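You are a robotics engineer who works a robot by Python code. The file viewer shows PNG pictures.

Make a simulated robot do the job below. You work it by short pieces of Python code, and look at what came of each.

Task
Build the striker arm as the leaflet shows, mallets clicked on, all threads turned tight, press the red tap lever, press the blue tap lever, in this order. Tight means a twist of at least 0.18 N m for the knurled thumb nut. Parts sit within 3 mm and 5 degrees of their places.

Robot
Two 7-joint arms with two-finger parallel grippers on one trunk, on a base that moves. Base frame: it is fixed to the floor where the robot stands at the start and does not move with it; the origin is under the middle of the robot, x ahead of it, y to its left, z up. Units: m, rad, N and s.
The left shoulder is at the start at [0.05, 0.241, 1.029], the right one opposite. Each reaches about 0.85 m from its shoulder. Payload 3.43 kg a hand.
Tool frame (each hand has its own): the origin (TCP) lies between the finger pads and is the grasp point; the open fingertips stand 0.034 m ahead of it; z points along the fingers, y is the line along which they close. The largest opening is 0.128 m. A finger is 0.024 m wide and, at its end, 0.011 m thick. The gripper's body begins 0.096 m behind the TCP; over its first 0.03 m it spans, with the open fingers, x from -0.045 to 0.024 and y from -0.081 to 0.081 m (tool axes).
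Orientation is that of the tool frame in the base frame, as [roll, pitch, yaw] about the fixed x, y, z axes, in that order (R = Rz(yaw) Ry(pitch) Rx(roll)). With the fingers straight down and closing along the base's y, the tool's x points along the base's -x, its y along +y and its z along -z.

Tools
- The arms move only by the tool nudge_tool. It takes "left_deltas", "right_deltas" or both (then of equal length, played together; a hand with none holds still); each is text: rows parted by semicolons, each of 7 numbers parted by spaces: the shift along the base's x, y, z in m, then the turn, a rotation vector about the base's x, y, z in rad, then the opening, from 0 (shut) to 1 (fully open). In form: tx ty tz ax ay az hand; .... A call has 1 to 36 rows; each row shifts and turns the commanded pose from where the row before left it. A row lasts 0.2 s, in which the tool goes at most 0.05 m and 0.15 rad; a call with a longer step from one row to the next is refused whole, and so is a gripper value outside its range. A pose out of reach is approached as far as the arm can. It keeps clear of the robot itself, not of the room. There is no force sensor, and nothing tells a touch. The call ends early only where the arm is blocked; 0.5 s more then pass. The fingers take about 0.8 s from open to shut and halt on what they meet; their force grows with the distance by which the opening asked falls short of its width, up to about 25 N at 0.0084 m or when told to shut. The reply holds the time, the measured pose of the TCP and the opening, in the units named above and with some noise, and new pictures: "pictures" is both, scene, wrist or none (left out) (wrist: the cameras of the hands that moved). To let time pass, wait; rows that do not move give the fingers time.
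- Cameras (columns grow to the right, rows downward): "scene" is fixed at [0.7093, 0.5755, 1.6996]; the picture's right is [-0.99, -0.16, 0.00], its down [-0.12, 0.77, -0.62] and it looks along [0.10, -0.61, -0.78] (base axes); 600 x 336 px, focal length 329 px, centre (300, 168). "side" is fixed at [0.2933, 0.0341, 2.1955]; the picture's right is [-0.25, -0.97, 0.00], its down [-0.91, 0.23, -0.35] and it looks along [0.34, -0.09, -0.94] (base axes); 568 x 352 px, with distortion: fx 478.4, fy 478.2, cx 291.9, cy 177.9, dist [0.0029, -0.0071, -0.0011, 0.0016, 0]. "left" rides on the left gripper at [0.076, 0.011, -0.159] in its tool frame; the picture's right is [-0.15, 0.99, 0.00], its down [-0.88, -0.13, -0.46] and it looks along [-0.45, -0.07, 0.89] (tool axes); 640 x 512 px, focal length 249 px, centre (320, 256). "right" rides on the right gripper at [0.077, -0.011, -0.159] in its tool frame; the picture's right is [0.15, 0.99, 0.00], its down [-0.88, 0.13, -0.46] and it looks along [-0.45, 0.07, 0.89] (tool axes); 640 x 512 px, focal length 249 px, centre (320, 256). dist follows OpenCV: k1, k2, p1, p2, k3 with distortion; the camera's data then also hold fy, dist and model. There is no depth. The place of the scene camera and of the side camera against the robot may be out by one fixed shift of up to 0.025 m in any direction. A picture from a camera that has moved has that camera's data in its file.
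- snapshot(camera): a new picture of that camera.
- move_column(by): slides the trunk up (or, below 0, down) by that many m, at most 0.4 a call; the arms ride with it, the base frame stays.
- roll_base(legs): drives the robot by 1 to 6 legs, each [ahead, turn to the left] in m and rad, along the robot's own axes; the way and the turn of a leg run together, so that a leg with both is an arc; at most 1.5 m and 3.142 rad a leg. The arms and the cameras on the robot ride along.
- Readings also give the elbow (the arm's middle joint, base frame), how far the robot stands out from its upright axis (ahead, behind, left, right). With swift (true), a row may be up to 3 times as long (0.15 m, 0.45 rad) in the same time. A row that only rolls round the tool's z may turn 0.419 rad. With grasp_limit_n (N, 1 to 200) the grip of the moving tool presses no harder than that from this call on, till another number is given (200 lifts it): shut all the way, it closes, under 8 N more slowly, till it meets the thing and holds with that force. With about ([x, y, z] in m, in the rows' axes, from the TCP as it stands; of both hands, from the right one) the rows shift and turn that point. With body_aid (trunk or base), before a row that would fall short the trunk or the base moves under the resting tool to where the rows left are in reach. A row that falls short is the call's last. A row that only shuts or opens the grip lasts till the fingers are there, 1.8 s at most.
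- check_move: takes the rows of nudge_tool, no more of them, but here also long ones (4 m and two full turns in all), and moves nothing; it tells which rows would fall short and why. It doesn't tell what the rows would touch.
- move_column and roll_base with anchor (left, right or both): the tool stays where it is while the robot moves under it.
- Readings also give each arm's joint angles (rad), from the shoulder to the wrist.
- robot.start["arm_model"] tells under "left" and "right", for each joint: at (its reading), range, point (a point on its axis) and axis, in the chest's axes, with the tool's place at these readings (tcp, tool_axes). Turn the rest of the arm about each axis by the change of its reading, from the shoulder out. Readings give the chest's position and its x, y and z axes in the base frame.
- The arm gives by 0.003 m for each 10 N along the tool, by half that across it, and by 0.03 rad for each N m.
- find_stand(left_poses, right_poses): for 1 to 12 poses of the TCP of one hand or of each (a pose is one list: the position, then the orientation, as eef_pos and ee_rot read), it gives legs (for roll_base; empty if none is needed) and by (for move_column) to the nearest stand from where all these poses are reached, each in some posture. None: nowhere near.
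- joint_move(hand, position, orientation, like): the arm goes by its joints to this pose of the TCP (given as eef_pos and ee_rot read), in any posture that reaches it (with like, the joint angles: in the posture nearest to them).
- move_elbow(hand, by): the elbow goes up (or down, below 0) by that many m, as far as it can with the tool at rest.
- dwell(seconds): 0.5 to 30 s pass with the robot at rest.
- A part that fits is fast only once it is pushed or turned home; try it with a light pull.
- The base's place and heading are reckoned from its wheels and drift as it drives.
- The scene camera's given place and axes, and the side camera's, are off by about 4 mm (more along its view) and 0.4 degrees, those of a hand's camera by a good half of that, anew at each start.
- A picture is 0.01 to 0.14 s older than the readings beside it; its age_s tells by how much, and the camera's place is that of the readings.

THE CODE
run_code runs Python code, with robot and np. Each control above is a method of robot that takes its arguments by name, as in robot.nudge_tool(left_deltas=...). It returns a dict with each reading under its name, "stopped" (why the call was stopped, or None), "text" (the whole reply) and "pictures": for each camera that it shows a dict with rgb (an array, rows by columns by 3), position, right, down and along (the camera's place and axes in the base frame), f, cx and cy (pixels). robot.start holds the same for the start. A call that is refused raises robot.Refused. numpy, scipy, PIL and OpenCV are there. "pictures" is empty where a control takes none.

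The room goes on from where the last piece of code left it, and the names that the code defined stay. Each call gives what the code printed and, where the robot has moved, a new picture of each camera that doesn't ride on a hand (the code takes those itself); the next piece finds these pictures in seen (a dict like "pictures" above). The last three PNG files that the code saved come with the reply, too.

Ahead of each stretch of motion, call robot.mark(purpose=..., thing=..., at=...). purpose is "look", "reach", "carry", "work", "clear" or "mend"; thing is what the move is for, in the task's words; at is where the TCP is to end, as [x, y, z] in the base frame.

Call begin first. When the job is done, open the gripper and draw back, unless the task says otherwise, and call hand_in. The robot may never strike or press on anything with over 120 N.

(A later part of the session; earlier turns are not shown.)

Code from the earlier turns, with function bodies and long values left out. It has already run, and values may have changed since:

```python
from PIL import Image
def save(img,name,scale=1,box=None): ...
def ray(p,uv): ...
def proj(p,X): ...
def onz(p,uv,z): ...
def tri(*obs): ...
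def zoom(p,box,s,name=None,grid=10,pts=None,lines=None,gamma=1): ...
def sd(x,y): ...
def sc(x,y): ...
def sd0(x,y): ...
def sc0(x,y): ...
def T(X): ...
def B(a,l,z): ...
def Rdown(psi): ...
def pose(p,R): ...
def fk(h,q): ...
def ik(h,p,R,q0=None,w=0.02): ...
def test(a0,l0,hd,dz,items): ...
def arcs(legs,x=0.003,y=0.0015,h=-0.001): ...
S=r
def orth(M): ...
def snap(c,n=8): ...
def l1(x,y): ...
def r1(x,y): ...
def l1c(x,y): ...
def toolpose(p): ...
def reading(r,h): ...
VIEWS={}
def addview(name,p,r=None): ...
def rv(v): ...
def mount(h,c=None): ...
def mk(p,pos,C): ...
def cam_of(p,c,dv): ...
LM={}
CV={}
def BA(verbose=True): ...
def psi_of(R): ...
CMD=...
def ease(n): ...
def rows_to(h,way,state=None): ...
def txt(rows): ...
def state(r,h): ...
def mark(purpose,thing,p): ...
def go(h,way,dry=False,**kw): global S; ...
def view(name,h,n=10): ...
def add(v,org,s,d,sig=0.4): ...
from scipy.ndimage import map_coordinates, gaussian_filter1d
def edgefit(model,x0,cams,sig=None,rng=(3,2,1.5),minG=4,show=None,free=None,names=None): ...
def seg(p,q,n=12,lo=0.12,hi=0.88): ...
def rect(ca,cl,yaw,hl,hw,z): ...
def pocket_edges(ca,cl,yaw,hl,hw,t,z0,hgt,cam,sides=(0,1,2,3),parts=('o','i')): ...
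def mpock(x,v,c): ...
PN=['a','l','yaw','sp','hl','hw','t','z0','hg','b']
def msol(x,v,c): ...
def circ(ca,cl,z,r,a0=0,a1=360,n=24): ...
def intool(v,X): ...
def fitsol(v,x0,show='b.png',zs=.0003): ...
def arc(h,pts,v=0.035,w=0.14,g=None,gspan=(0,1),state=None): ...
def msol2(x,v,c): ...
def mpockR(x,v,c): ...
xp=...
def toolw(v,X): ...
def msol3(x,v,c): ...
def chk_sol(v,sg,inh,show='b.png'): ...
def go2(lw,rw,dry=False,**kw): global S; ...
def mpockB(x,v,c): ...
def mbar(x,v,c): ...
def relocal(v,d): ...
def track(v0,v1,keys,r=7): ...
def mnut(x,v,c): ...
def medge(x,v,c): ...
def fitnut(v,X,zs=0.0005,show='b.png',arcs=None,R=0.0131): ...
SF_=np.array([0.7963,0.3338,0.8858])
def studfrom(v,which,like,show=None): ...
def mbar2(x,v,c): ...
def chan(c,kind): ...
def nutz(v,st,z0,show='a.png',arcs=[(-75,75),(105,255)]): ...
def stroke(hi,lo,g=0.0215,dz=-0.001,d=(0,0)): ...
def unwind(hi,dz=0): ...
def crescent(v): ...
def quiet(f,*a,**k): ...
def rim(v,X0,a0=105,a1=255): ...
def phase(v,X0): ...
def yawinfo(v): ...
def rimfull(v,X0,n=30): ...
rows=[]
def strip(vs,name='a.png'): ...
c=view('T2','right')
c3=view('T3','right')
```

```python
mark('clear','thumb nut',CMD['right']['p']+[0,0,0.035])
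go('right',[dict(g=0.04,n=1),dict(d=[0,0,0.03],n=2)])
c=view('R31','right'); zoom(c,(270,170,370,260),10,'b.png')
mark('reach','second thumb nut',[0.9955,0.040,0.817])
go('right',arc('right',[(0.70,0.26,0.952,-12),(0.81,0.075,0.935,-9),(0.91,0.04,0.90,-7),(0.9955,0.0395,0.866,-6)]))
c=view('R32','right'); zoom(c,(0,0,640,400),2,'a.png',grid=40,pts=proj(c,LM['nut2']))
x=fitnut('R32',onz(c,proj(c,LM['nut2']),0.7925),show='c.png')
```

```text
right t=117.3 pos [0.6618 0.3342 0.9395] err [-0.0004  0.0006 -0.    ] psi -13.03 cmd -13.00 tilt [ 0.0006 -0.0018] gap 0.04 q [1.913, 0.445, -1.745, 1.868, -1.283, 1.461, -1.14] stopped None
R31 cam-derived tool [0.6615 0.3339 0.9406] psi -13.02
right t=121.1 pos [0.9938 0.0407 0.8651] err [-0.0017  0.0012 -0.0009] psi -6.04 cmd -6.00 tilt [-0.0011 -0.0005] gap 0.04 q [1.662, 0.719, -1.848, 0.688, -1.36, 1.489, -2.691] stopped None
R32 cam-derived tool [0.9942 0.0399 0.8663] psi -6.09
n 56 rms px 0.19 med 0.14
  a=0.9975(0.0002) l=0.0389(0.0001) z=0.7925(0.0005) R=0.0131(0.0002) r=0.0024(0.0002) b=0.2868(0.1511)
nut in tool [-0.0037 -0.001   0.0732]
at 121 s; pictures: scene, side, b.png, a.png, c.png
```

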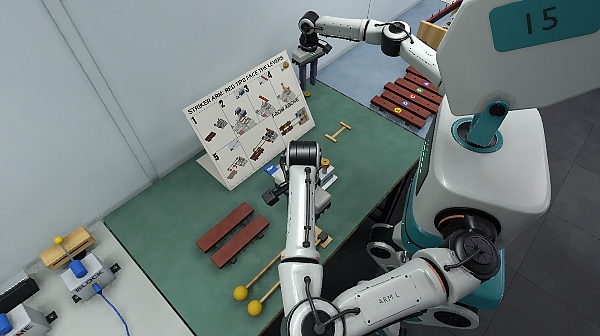

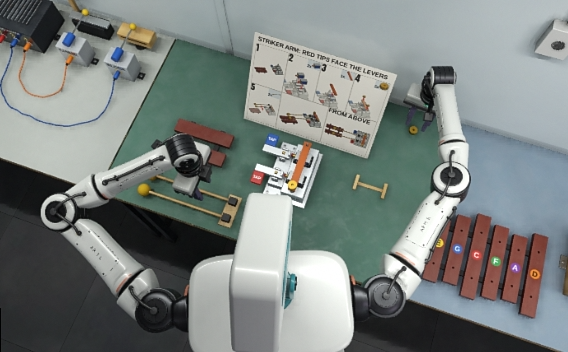

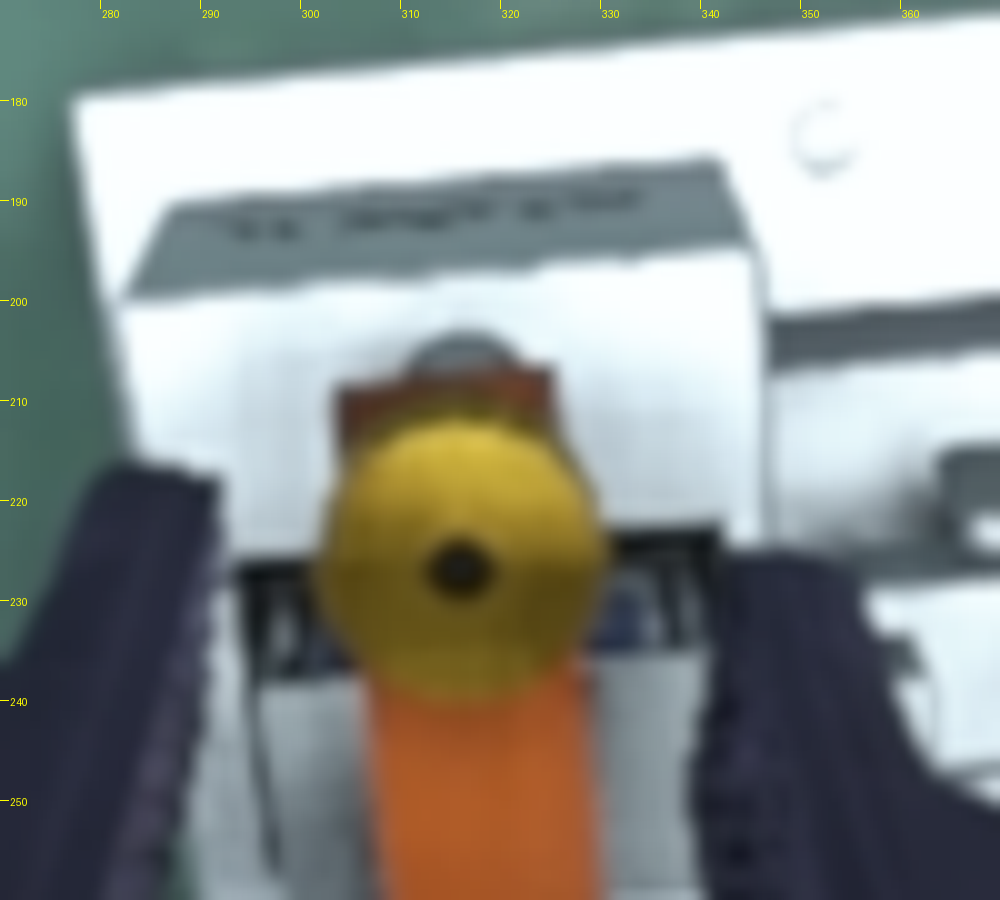

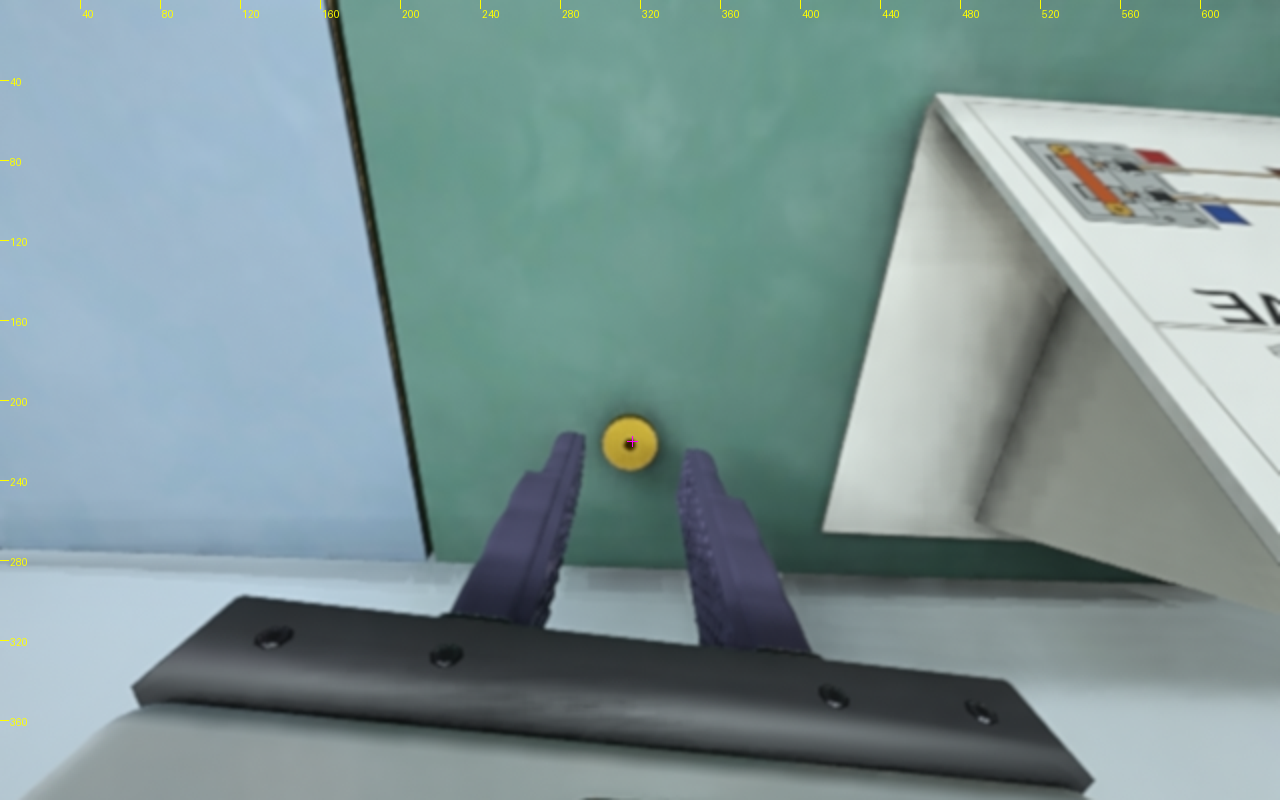

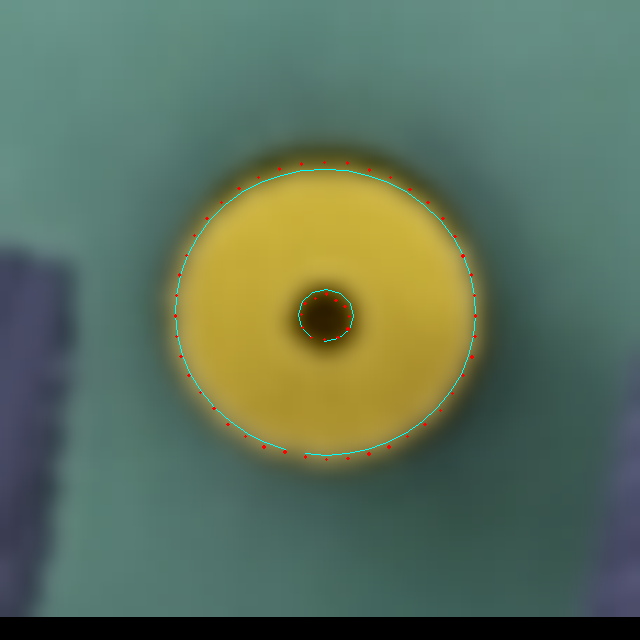

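```python
X,e=tri((CV['R11'],(492.8,303.6)),(CV['R32'],proj(CV['R32'],x[:3]))); print(X,e)
go('right',[dict(d=[0.003,-0.0012,-0.0485],g=0.036,v=0.02)])
c=view('R33','right'); x=fitnut('R33',[x[0],x[1],0.7925],show='b.png')
```

```text
[0.9972 0.0389 0.7932] [0.0001, 0.0001]
right t=122.3 pos [0.9972 0.0379 0.82  ] err [-0.0013 -0.0004  0.0025] psi -6.04 cmd -6.00 tilt [-0.0011 -0.0005] gap 0.0368 q [1.56, 0.682, -1.836, 0.607, -1.351, 1.412, -2.735] stopped None
R33 cam-derived tool [0.9985 0.039  0.818 ] psi -6.06
n 56 rms px 0.16 med 0.08
  a=0.9973(0.0002) l=0.0383(0.0001) z=0.7925(0.0005) R=0.0132(0.0002) r=0.0027(0.0002) b=0.3378(0.1970)
nut in tool [ 0.0005 -0.0002  0.0264]
at 122 s; pictures: scene, side, b.png
```

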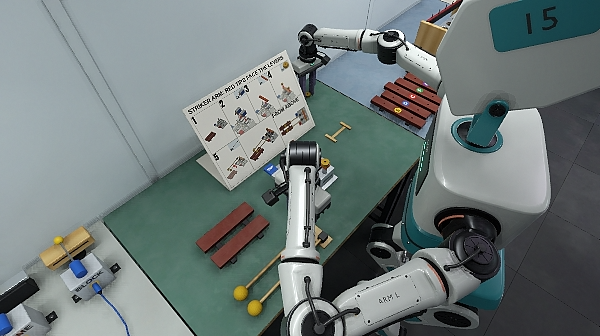

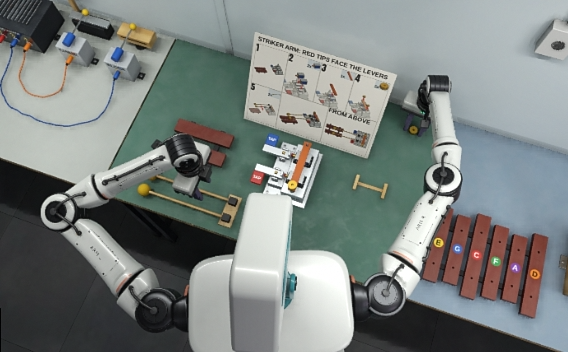

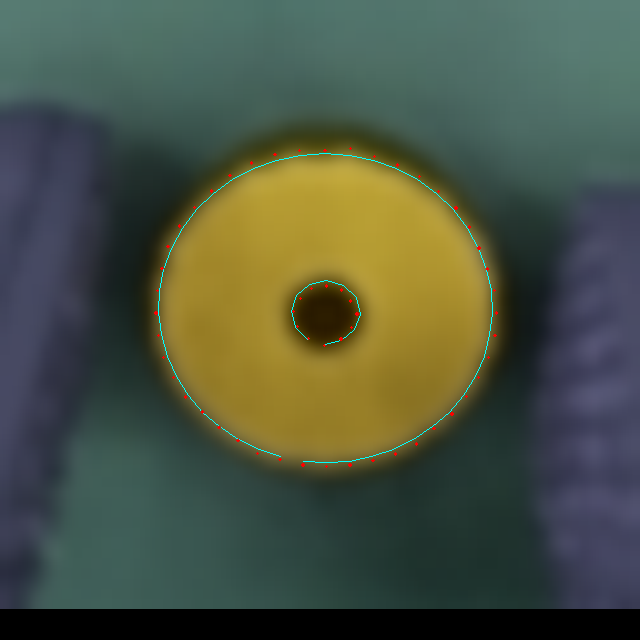

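```python
go('right',[dict(d=[-0.0005,0,-0.002],n=1),dict(n=1),dict(g=0.0215,n=1)])
c=view('R34','right'); x=fitnut('R34',[x[0],x[1],0.793],arcs=[(-60,60),(120,240)]); inn2=intool('R34',x[:3])
if 0.023<S['right_finger_gap']<0.027 and abs(inn2[0])<0.0015:
    mark('carry','second thumb nut',[SF_[0],SF_[1],0.917])
    go('right',arc('right',[(0.975,0.038,0.86,-6),(0.87,0.04,0.905,0),(0.79,0.12,0.94,14),(0.785,0.28,0.945,42),(0.7972,0.3337,0.931,52)]))
    c=view('R35','right')
    zoom(c,(180,60,500,330),4,'a.png',grid=20,pts=proj(c,[LM[k] for k in('pegR','pegB','studN','studF','blk_c','plate_c1','plate_c2','red','blue')]))
```

```text
right t=123.3 pos [0.9982 0.0401 0.817 ] err [0.0002 0.0018 0.0015] psi -6.16 cmd -6.00 tilt [ 0.0019 -0.0008] gap 0.0246 q [1.557, 0.682, -1.836, 0.606, -1.351, 1.408, -2.735] stopped None
R34 cam-derived tool [0.9973 0.0381 0.8161] psi -6.21
n 42 rms px 0.18 med 0.15
  a=0.9967(0.0002) l=0.0391(0.0001) z=0.7930(0.0005) R=0.0132(0.0001) r=0.0027(0.0002) b=0.2633(0.1641)
nut in tool [ 0.001  -0.      0.0235]
right t=127.2 pos [0.7952 0.3331 0.9331] err [-0.002  -0.0006  0.0021] psi 51.95 cmd 52.00 tilt [-0.0004  0.0054] gap 0.0246 q [1.812, 0.429, -1.74, 1.4, -1.342, 1.541, -2.704] stopped None
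R35 cam-derived tool [0.7971 0.3327 0.9336] psi 51.86
at 127 s; pictures: scene, side, b.png, a.png
```

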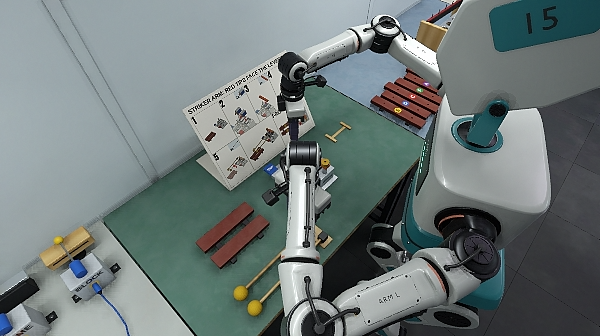

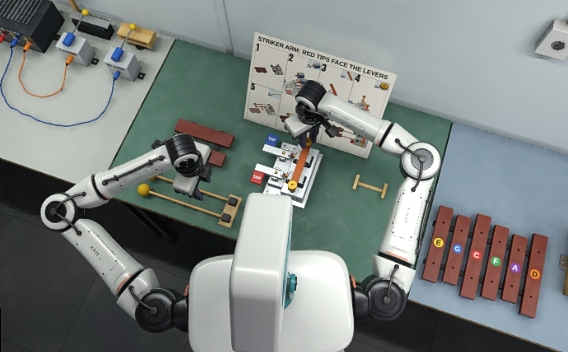

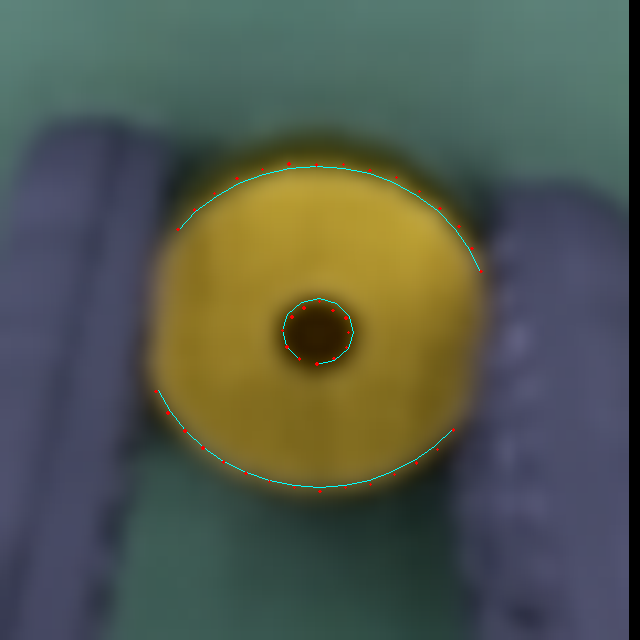

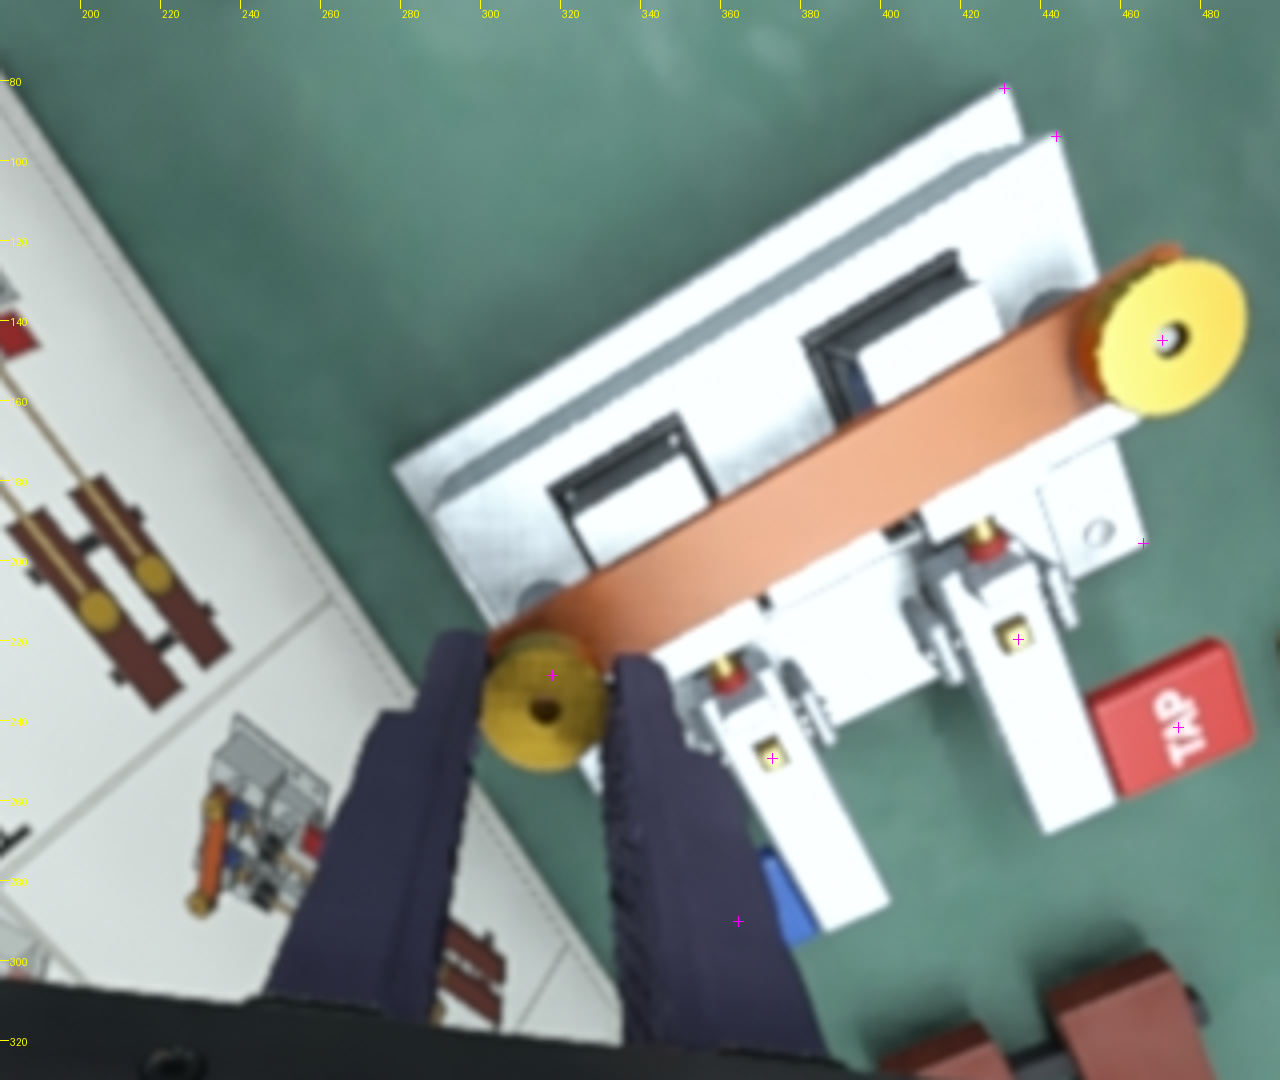

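```python
d=track('R14','R35',['pegR','pegB','plate_c1','plate_c2'])
d['blk_c']=(180+1058/4,60+134/4); print(d)
c=relocal('R35',d)
def mpockF(x,v,c):
    a,l,yaw,sp,hl,hw,t,z0,hg,b=x; out=[]
    for sg in(-1,1):
        ca,cl=a+sg*sp*np.sin(yaw),l-sg*sp*np.cos(yaw)
        hi,c0=rect(ca,cl,yaw,hl+t,hw+t,z0+hg); lo,_=rect(ca,cl,yaw,hl+t,hw+t,z0)
        def pick(i): return (lo if (c['position']-lo[i][0])@lo[i][2]>0 else hi)[i][:2]
        out+=[(seg(*pick(2),n=12),c0,-1,'g',-1),(seg(*pick(3),n=8,lo=.05,hi=.3),c0,-1,'g',-1)]
        if sg>0: out+=[(seg(*pick(1),n=8,lo=.7,hi=.95),c0,-1,'g',-1)]
    return out
xq=edgefit(mpockF,xp,{'R35':c},sig=[.01,.01,.005,.00002,.00002,.00002,.00002,.0003,.00002,.2],names=PN,minG=15,show='a.png')
xN=quiet(fitnut,'R35',[0.6603,0.3335,0.888],zs=.003,show='b.png'); print('nut N',xN)
xn=fitnut('R35',toolw('R35',inn2),zs=.0002,arcs=[(-60,60),(120,240)],show=None); inn2=intool('R35',xn[:3])
print('stud - nut bottom',SF_-toolw('R35',inn2+[0,0,0.013]))
zoom(c,(435,105,505,175),14,'c.png')
```

```text
{'pegR': array([433.3259, 219.5257]), 'pegB': array([372.0016, 249.5892]), 'plate_c1': array([466.7417, 195.4145]), 'plate_c2': array([431.9045,  80.8577]), 'blk_c': (444.5, 93.5)}
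dv [-0.      0.0006 -0.0007  0.0003 -0.0009  0.0002] res [ 1.354   0.0756  1.0446 -0.2234 -0.5519  0.1738 -0.5235  0.2919 -0.034  -0.2282]
n 48 rms px 0.15 med 0.06
  a=0.7286(0.0001) l=0.3338(0.0001) yaw=1.5736(0.0016) sp=0.0339(0.0000) hl=0.0237(0.0000) hw=0.0147(0.0000) t=0.0037(0.0000) z0=0.8376(0.0005) hg=0.0066(0.0000) b=0.5278(0.0764)
nut N [0.6607 0.3335 0.8889 0.0132 0.0029 0.3723]
n 39 rms px 0.40 med 0.17
  a=0.7957(0.0001) l=0.3328(0.0001) z=0.9091(0.0002) R=0.0128(0.0002) r=0.0030(0.0002) b=0.1229(0.1912)
nut in tool [ 0.0009 -0.0001  0.0235]
stud - nut bottom [ 0.0006  0.0009 -0.0103]
at 127 s; pictures: a.png, b.png, c.png
```

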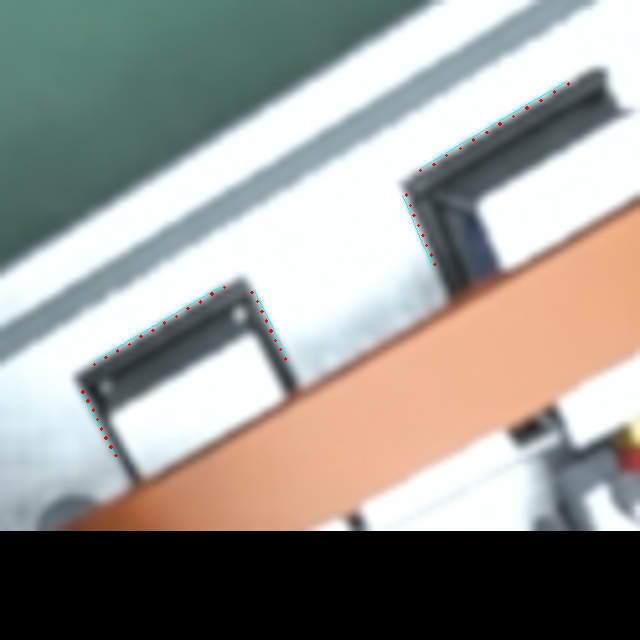

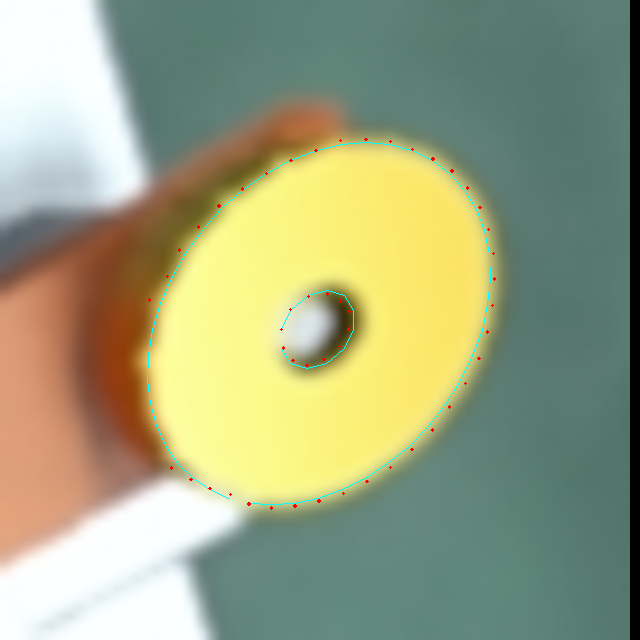

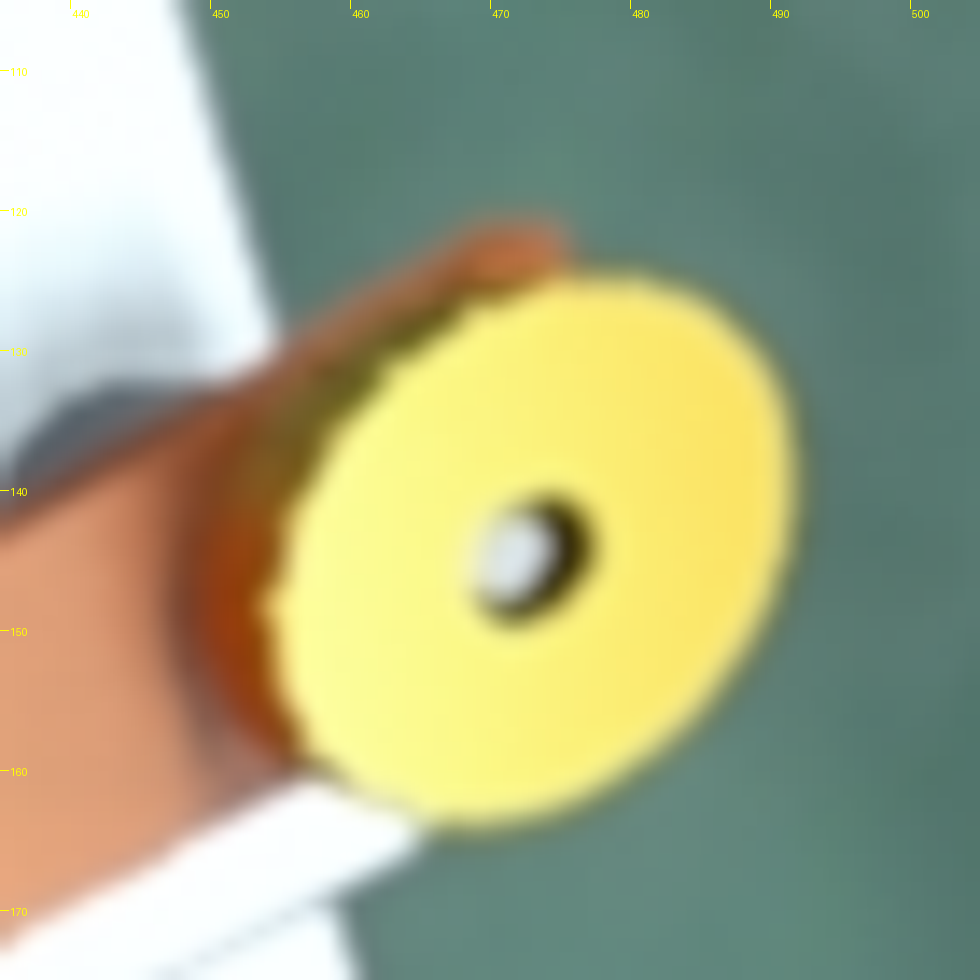

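```python
def studF(v,show=None):
    x=quiet(edgefit,mpockF,xp,{v:CV[v]},sig=[.01,.01,.003,.00002,.00002,.00002,.00002,.0003,.00002,.2],names=PN,minG=15,show=show)
    return np.array([x[0]+0.068,x[1]+0.0001,x[7]+0.0482])
print(studF('R35'))
go('right',[dict(d=[0.0006,0.0007,-0.007],n=2)])
c=view('R36','right'); c=relocal('R36',track('R35','R36',['plate_c1','plate_c2','blk_c']))
st=studF('R36','a.png'); print('stud',st,'stud - nut bottom',st-toolw('R36',inn2+[0,0,0.013]))
```

```text
[0.7966 0.3339 0.8858]
right t=128.1 pos [0.7974 0.3341 0.9253] err [-0.0004 -0.0003  0.0013] psi 51.95 cmd 52.00 tilt [0.0012 0.0041] gap 0.0246 q [1.799, 0.428, -1.745, 1.4, -1.353, 1.529, -2.702] stopped None
R36 cam-derived tool [0.7986 0.3351 0.9255] psi 51.73
dv [-0.0011 -0.0003  0.      0.      0.0002  0.0003] res [ 0.1523 -0.1482 -0.0113  0.1054 -0.0298 -0.0687]
stud [0.7967 0.3336 0.8861] stud - nut bottom [ 0.0003  0.0001 -0.0027]
at 128 s; pictures: scene, side, a.png
```

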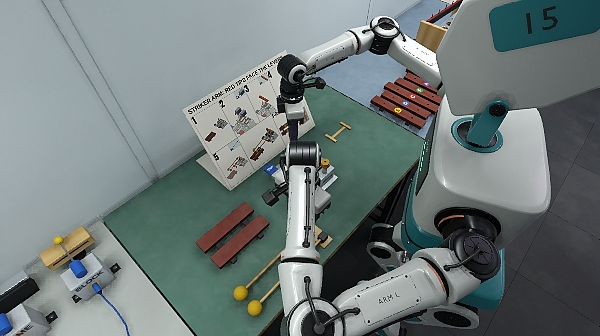

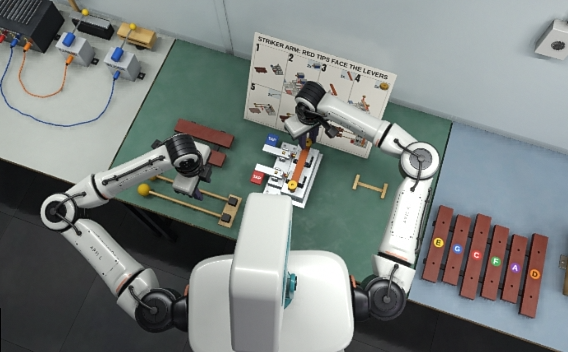

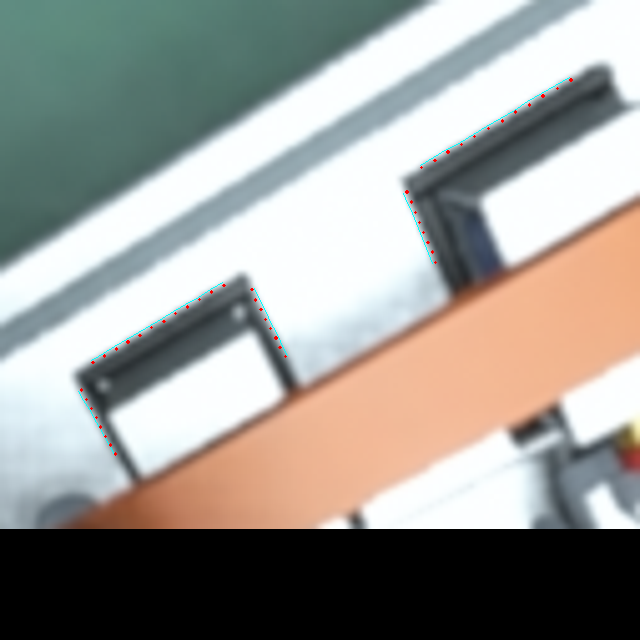

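```python
go('right',[dict(d=[0.0001,0.0,-0.0108],n=4)])
c=view('R37','right'); c=relocal('R37',track('R35','R37',['plate_c1','plate_c2','blk_c']))
st=studF('R37'); print('stud',st,'stud - nut bottom',st-toolw('R37',inn2+[0,0,0.013]))
xn=fitnut('R37',toolw('R37',inn2),zs=.0002,arcs=[(-60,60),(120,240)],show=None)
zoom(c,(280,200,355,270),12,'a.png',pts=proj(c,st),gamma=0.6)
for tgt in(-240,-263):
    rows,_=rows_to('right',[dict(psi=tgt,w=0.4)]); print(tgt,len(rows),robot.check_move(right_deltas=txt(rows))['text'])
```

```text
right t=129.0 pos [0.7964 0.3336 0.9166] err [-0.0015 -0.0008  0.0034] psi 51.66 cmd 52.00 tilt [0.0045 0.0015] gap 0.0244 q [1.785, 0.428, -1.752, 1.407, -1.367, 1.513, -2.695] stopped None
R37 cam-derived tool [0.7975 0.3355 0.9173] psi 51.66
dv [-0.0002 -0.0004 -0.      0.0001  0.      0.0004] res [ 0.3177 -0.0761 -0.1168  0.1636 -0.0649 -0.1391]
stud [0.7966 0.3336 0.8859] stud - nut bottom [0.0001 0.0003 0.0056]
n 39 rms px 0.40 med 0.16
  a=0.7964(0.0001) l=0.3334(0.0001) z=0.8934(0.0002) R=0.0129(0.0002) r=0.0029(0.0002) b=0.1129(0.1845)
nut in tool [ 0.0009 -0.      0.0236]
-240 14 every row is in reach
-263 15 every row is in reach
at 129 s; pictures: scene, side, a.png
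```

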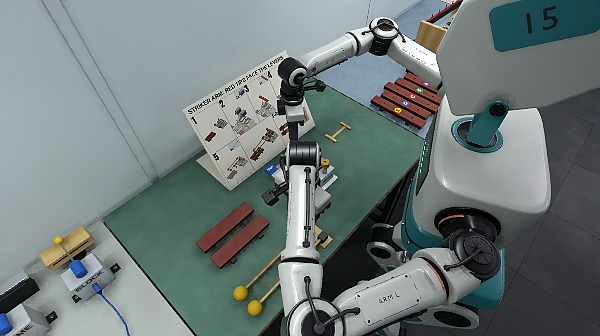

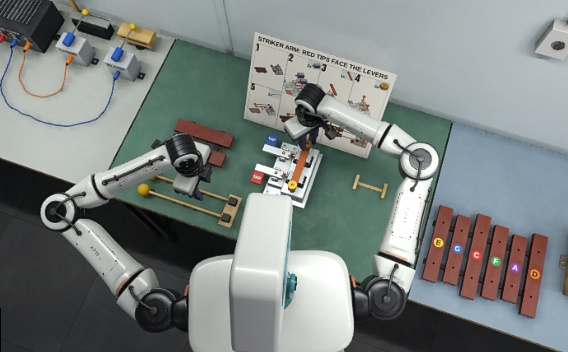

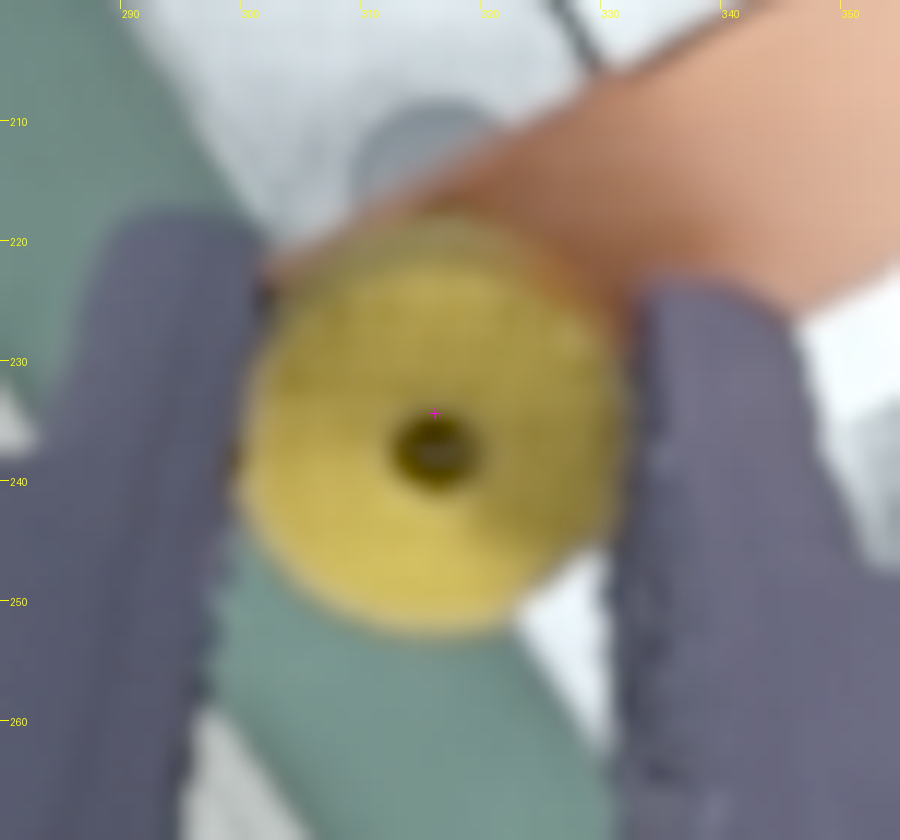

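```python
mark('work','second thumb nut',CMD['right']['p']-[0,0,0.004])
def nutF(v):
    c=view(v,'right'); relocal(v,track('R35',v,['plate_c1','plate_c2','blk_c'])); st=studF(v)
    x=quiet(fitnut,v,[st[0],st[1],VIEWS[v]['tt'][2]-0.024],zs=.0001,arcs=[(-75,75),(105,255)],show=None)
    o=CV[v]['position']; d=x[:3]-o; t=((st[:2]-o[:2])@d[:2])/(d[:2]@d[:2]); X=o+t*d
    print('nut top z %.4f'%(X[2]-st[2]+0.8858),'miss',X[:2]-st[:2],'in tool',intool(v,X)); return np.array(zoom(CV[v],(285,205,350,265),7,gamma=0.6))
go('right',[dict(d=[-0.0004,-0.0005,-0.0005],n=1),dict(psi=-263,w=0.33)])
go('right',[dict(g=0.034,d=[0,0,0.0012],n=1,gnow=True),dict(n=2),dict(psi=52,w=0.4)])
ims=[nutF('F1')]
Image.fromarray(np.hstack(ims)).save('a.png')
```

```text
right t=133.2 pos [0.7966 0.3352 0.9156] err [-0.0009  0.0013  0.0029] psi 96.81 cmd -263.00 tilt [-0.0007  0.0009] gap 0.0244 q [2.077, 0.3, -2.238, 1.405, -0.974, 1.216, 2.674] stopped None
right t=137.2 pos [0.7962 0.3343 0.9139] err [-0.0013  0.0004  0.    ] psi 52.01 cmd 52.00 tilt [-0.005   0.0027] gap 0.0344 q [1.772, 0.433, -1.744, 1.412, -1.372, 1.513, -2.698] stopped None
dv [-0.0001 -0.0004 -0.0003  0.0001 -0.      0.0004] res [ 0.1857 -0.2516 -0.0442  0.1971 -0.0803 -0.0725]
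nut top z 0.8917 miss [-0.  0.] in tool [-0.0009 -0.001   0.0226]
at 137 s; pictures: scene, side, a.png
```

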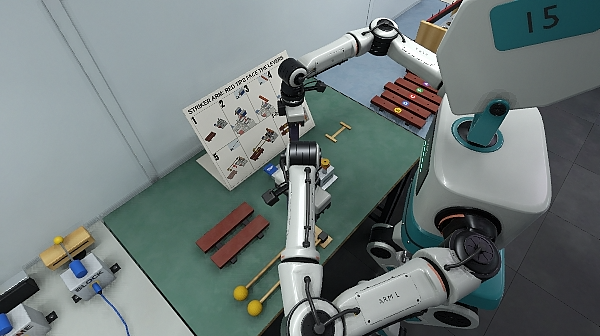

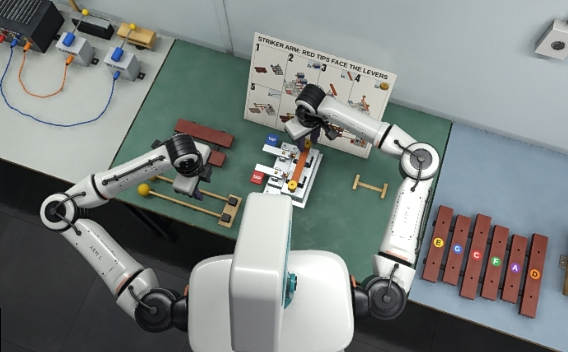

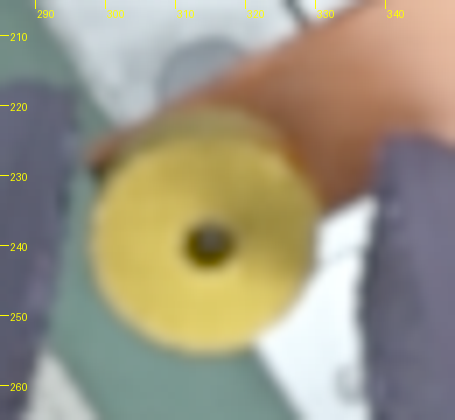

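```python
for i,dd in((2,(0.0007,0)),(3,(0,0))):
    go('right',[dict(g=0.0210,d=[dd[0],dd[1],-0.0008],n=1,gnow=True),dict(n=2),dict(psi=-263,w=0.4)])
    unwind(52)
    ims.append(nutF(f'F{i}'))
Image.fromarray(np.hstack(ims)).save('a.png')
```

```text
right t=141.7 pos [0.7963 0.3341 0.9141] err [-0.0019  0.0002  0.001 ] psi 96.75 cmd -263.00 tilt [-0.0054 -0.0017] gap 0.025 q [2.073, 0.304, -2.234, 1.403, -0.974, 1.222, 2.674] stopped None
right t=146.7 pos [0.7963 0.3344 0.9139] err [-0.0019  0.0005  0.0008] psi 51.89 cmd 52.00 tilt [-0.0016  0.0038] gap 0.0341 q [1.759, 0.433, -1.724, 1.407, -1.388, 1.524, -2.698] stopped None
dv [-0.0002 -0.0009 -0.0002  0.0001  0.      0.0006] res [ 0.2686 -0.1882 -0.0382  0.1732 -0.1289 -0.1138]
nut top z 0.8908 miss [ 0. -0.] in tool [ 0.0005 -0.0005  0.0232]
right t=151.2 pos [0.7965 0.335  0.9133] err [-0.0017  0.0011  0.001 ] psi 96.70 cmd -263.00 tilt [0.    0.005] gap 0.0255 q [2.059, 0.314, -2.21, 1.408, -1.002, 1.229, 2.688] stopped None
right t=155.2 pos [0.7961 0.333  0.9143] err [-0.0021 -0.0009  0.002 ] psi 51.95 cmd 52.00 tilt [-0.0002  0.004 ] gap 0.0344 q [1.761, 0.436, -1.723, 1.412, -1.389, 1.524, -2.697] stopped None
dv [-0.0003 -0.0005 -0.0002  0.     -0.0001  0.0001] res [-0.0129 -0.0884  0.0089  0.3105  0.0008 -0.2634]
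nut top z 0.8898 miss [-0.0001  0.0001] in tool [-0.0002  0.0002  0.0236]
at 155 s; pictures: scene, side, a.png
```

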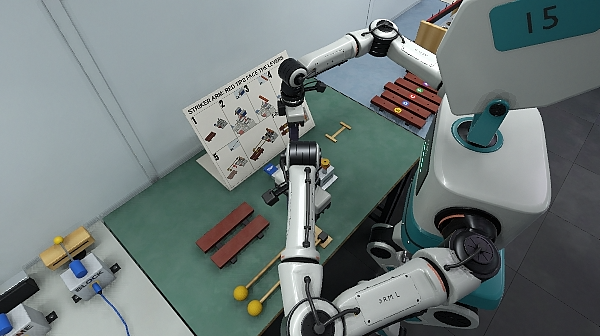

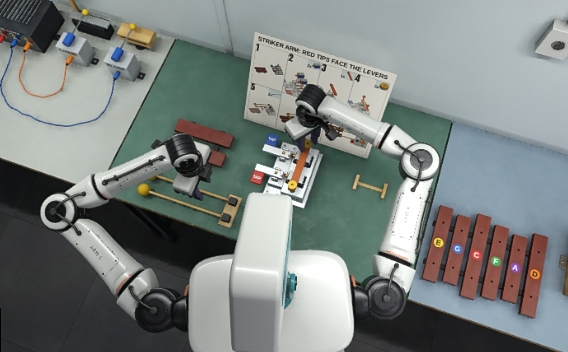

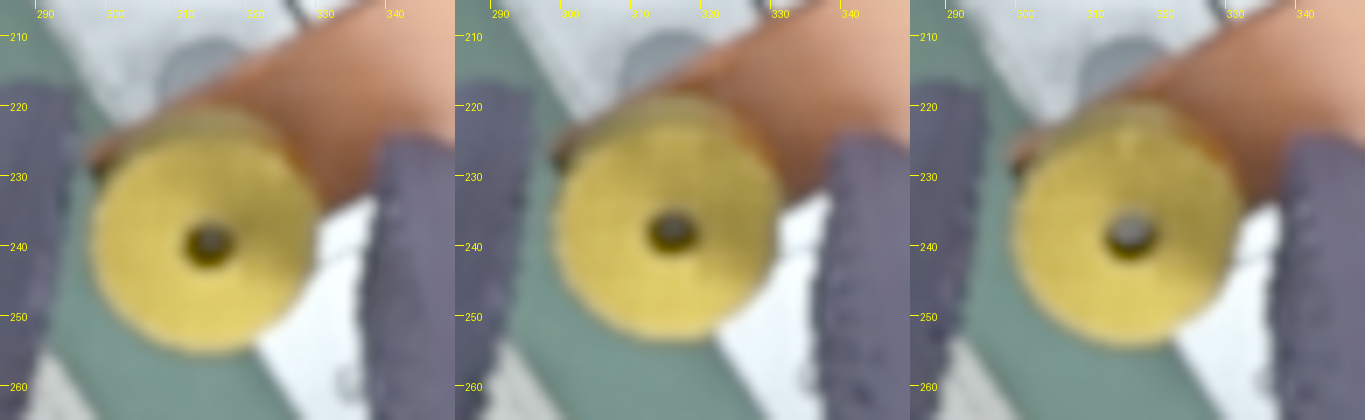

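```python
go('right',[dict(g=0.0165,n=1),dict(d=[0,0,-0.0012],n=1)])
for p,w in((-130,0.35),(-200,0.25),(-232,0.2),(-263,0.2)):
    go('right',[dict(psi=p,w=w)])
c=view('F4','right'); zoom(c,(280,200,355,270),12,'a.png',gamma=0.7)
```

```text
right t=155.9 pos [0.7961 0.3331 0.9143] err [-0.0021 -0.0008  0.0032] psi 51.95 cmd 52.00 tilt [-0.0002  0.004 ] gap 0.0245 q [1.759, 0.436, -1.723, 1.41, -1.389, 1.524, -2.697] stopped None
right t=158.5 pos [0.7958 0.3346 0.9133] err [-0.0024  0.0007  0.0022] psi -130.32 cmd -130.00 tilt [0.0025 0.0005] gap 0.0245 q [1.894, 0.398, -1.937, 1.408, -1.236, 1.395, 0.454] stopped None
right t=160.0 pos [0.7958 0.3346 0.9131] err [-0.0024  0.0007  0.002 ] psi 159.49 cmd -200.00 tilt [ 0.0013 -0.0022] gap 0.0245 q [1.965, 0.367, -2.056, 1.407, -1.141, 1.323, 1.646] stopped None
right t=161.1 pos [0.7958 0.3346 0.913 ] err [-0.0024  0.0007  0.0019] psi 127.75 cmd -232.00 tilt [-0.0005 -0.0004] gap 0.0245 q [2.014, 0.34, -2.135, 1.407, -1.072, 1.276, 2.175] stopped None
right t=162.2 pos [0.7959 0.3347 0.9129] err [-0.0023  0.0008  0.0018] psi 96.98 cmd -263.00 tilt [-0.0017  0.0008] gap 0.0244 q [2.051, 0.318, -2.197, 1.407, -1.014, 1.239, 2.688] stopped None
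at 162 s; pictures: scene, side, a.png
```

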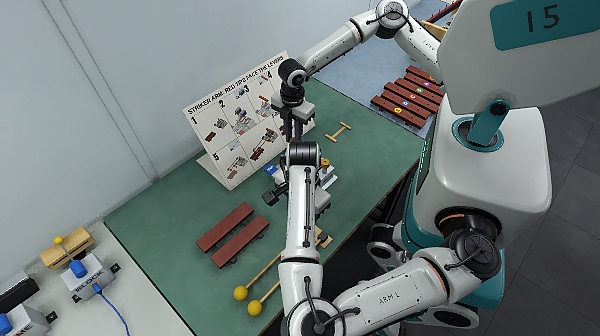

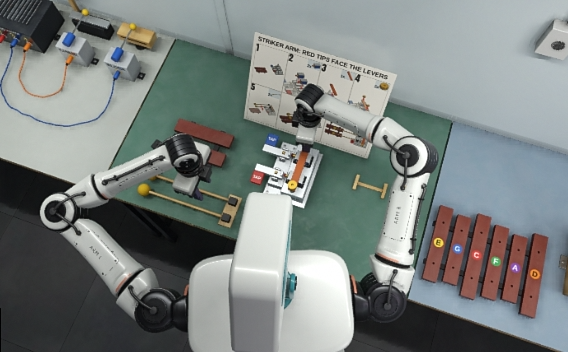

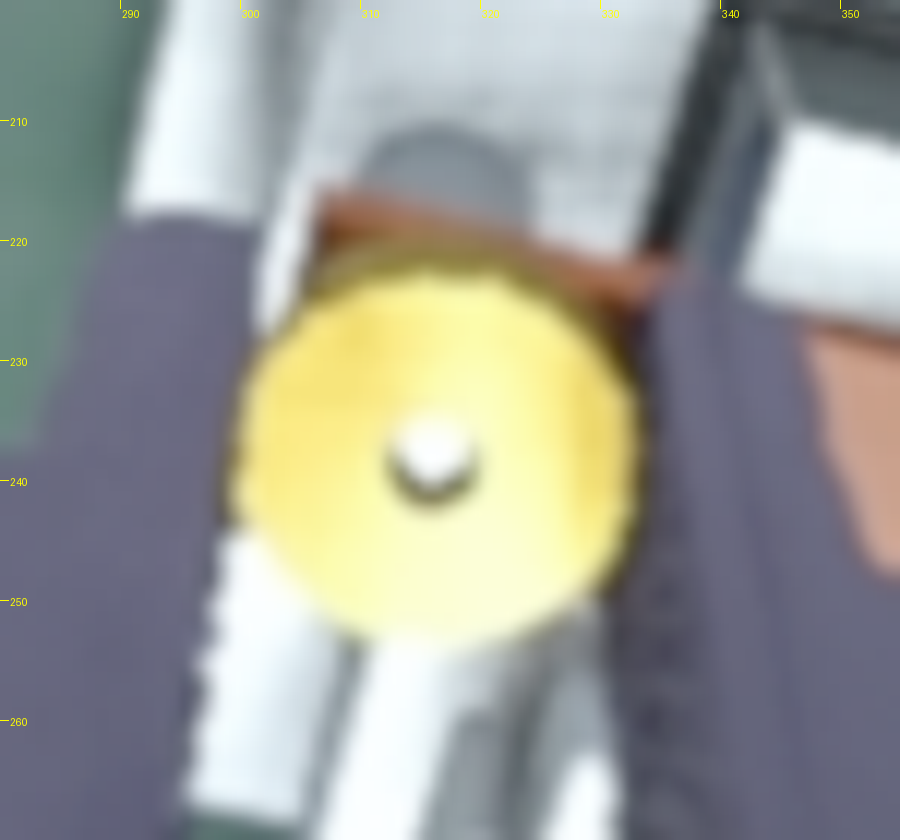

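```python
unwind(-110)
go('right',[dict(g=0.0165,n=1)])
for p in(-190,-222,-245,-254,-263):
    go('right',[dict(psi=p,w=0.2)]); 
    if p<=-245: view(f'F{-p}','right'); yawinfo(f'F{-p}')
strip(['F4','F245','F254','F263'])
```

```text
right t=164.9 pos [0.796  0.3347 0.9129] err [-0.0022  0.0008  0.0018] psi -110.04 cmd -110.00 tilt [ 0.0068 -0.0035] gap 0.0337 q [1.871, 0.405, -1.906, 1.412, -1.267, 1.414, 0.11] stopped None
right t=165.7 pos [0.7954 0.3334 0.9124] err [-0.0028 -0.0005  0.0013] psi -109.86 cmd -110.00 tilt [ 0.0062 -0.0022] gap 0.025 q [1.871, 0.403, -1.906, 1.412, -1.269, 1.412, 0.108] stopped None
right t=167.7 pos [0.7966 0.333  0.9132] err [-0.0016 -0.0009  0.0021] psi 169.63 cmd -190.00 tilt [-0.0044 -0.0018] gap 0.025 q [1.95, 0.374, -2.032, 1.403, -1.157, 1.339, 1.471] stopped None
right t=168.8 pos [0.7965 0.3328 0.9131] err [-0.0017 -0.0011  0.002 ] psi 137.89 cmd -222.00 tilt [-0.0032 -0.0006] gap 0.025 q [1.998, 0.351, -2.11, 1.407, -1.093, 1.292, 2.004] stopped None
right t=169.9 pos [0.7963 0.3327 0.913 ] err [-0.0019 -0.0012  0.0019] psi 115.03 cmd -245.00 tilt [-0.004   0.0025] gap 0.025 q [2.025, 0.337, -2.154, 1.408, -1.054, 1.264, 2.388] stopped None
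F245 psi-cmd 0.03 knurl (np.float64(6.2), 8.9)
right t=170.5 pos [0.7963 0.3326 0.913 ] err [-0.0019 -0.0013  0.0019] psi 105.92 cmd -254.00 tilt [-0.0008  0.0008] gap 0.025 q [2.035, 0.33, -2.173, 1.408, -1.038, 1.251, 2.541] stopped None
F254 psi-cmd -0.07 knurl (np.float64(6.2), -0.46)
right t=171.0 pos [0.7963 0.3326 0.913 ] err [-0.0019 -0.0013  0.0019] psi 96.75 cmd -263.00 tilt [-0.0008  0.0019] gap 0.025 q [2.047, 0.321, -2.194, 1.407, -1.019, 1.241, 2.693] stopped None
F263 psi-cmd -0.19 knurl (np.float64(6.2), 7.83)
at 171 s; pictures: scene, side, a.png
```

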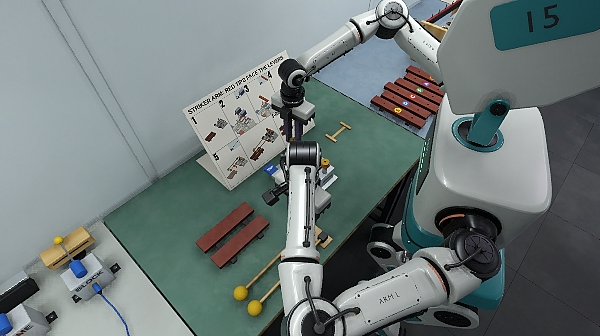

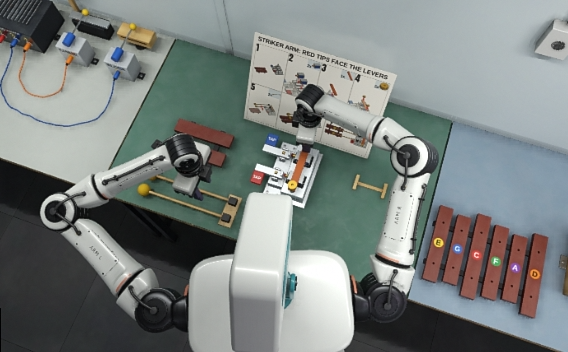

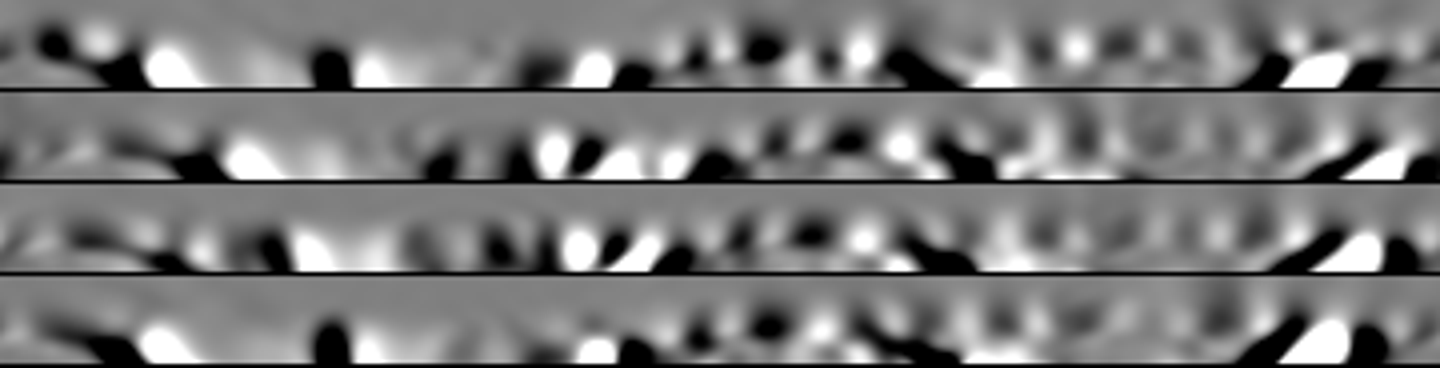

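```python
unwind(52)
ims.append(nutF('F5')); Image.fromarray(np.hstack(ims)).save('a.png')
go('right',[dict(g=0.0165,n=1),dict(d=[0,0,-0.0006],n=1)]); g0=S['right_finger_gap']
for p in(-28,-100,-165,-220,-263):
    go('right',[dict(psi=p,w=0.25)])
    if abs(S['right_finger_gap']-g0)>0.00025: print('slip'); break
```

```text
right t=175.0 pos [0.7959 0.3331 0.9128] err [-0.0023 -0.0008  0.0017] psi 52.01 cmd 52.00 tilt [-0.003   0.0036] gap 0.0341 q [1.747, 0.436, -1.717, 1.41, -1.4, 1.525, -2.697] stopped None
dv [ 0.0003 -0.0004 -0.0004  0.     -0.0003  0.0002] res [ 0.0034 -0.0833 -0.0901  0.2168  0.0074 -0.1507]
nut top z 0.8885 miss [-0.  0.] in tool [-0.0001 -0.0004  0.0232]
right t=175.9 pos [0.7962 0.3329 0.9127] err [-0.002  -0.001   0.0022] psi 52.01 cmd 52.00 tilt [-0.003   0.0036] gap 0.0247 q [1.747, 0.436, -1.717, 1.41, -1.4, 1.525, -2.697] stopped None
right t=177.7 pos [0.796  0.3336 0.9122] err [-0.0022 -0.0003  0.0017] psi -27.87 cmd -28.00 tilt [ 0.0024 -0.0019] gap 0.0256 q [1.806, 0.424, -1.794, 1.41, -1.34, 1.485, -1.309] stopped None
slip
at 178 s; pictures: scene, side, a.png
```

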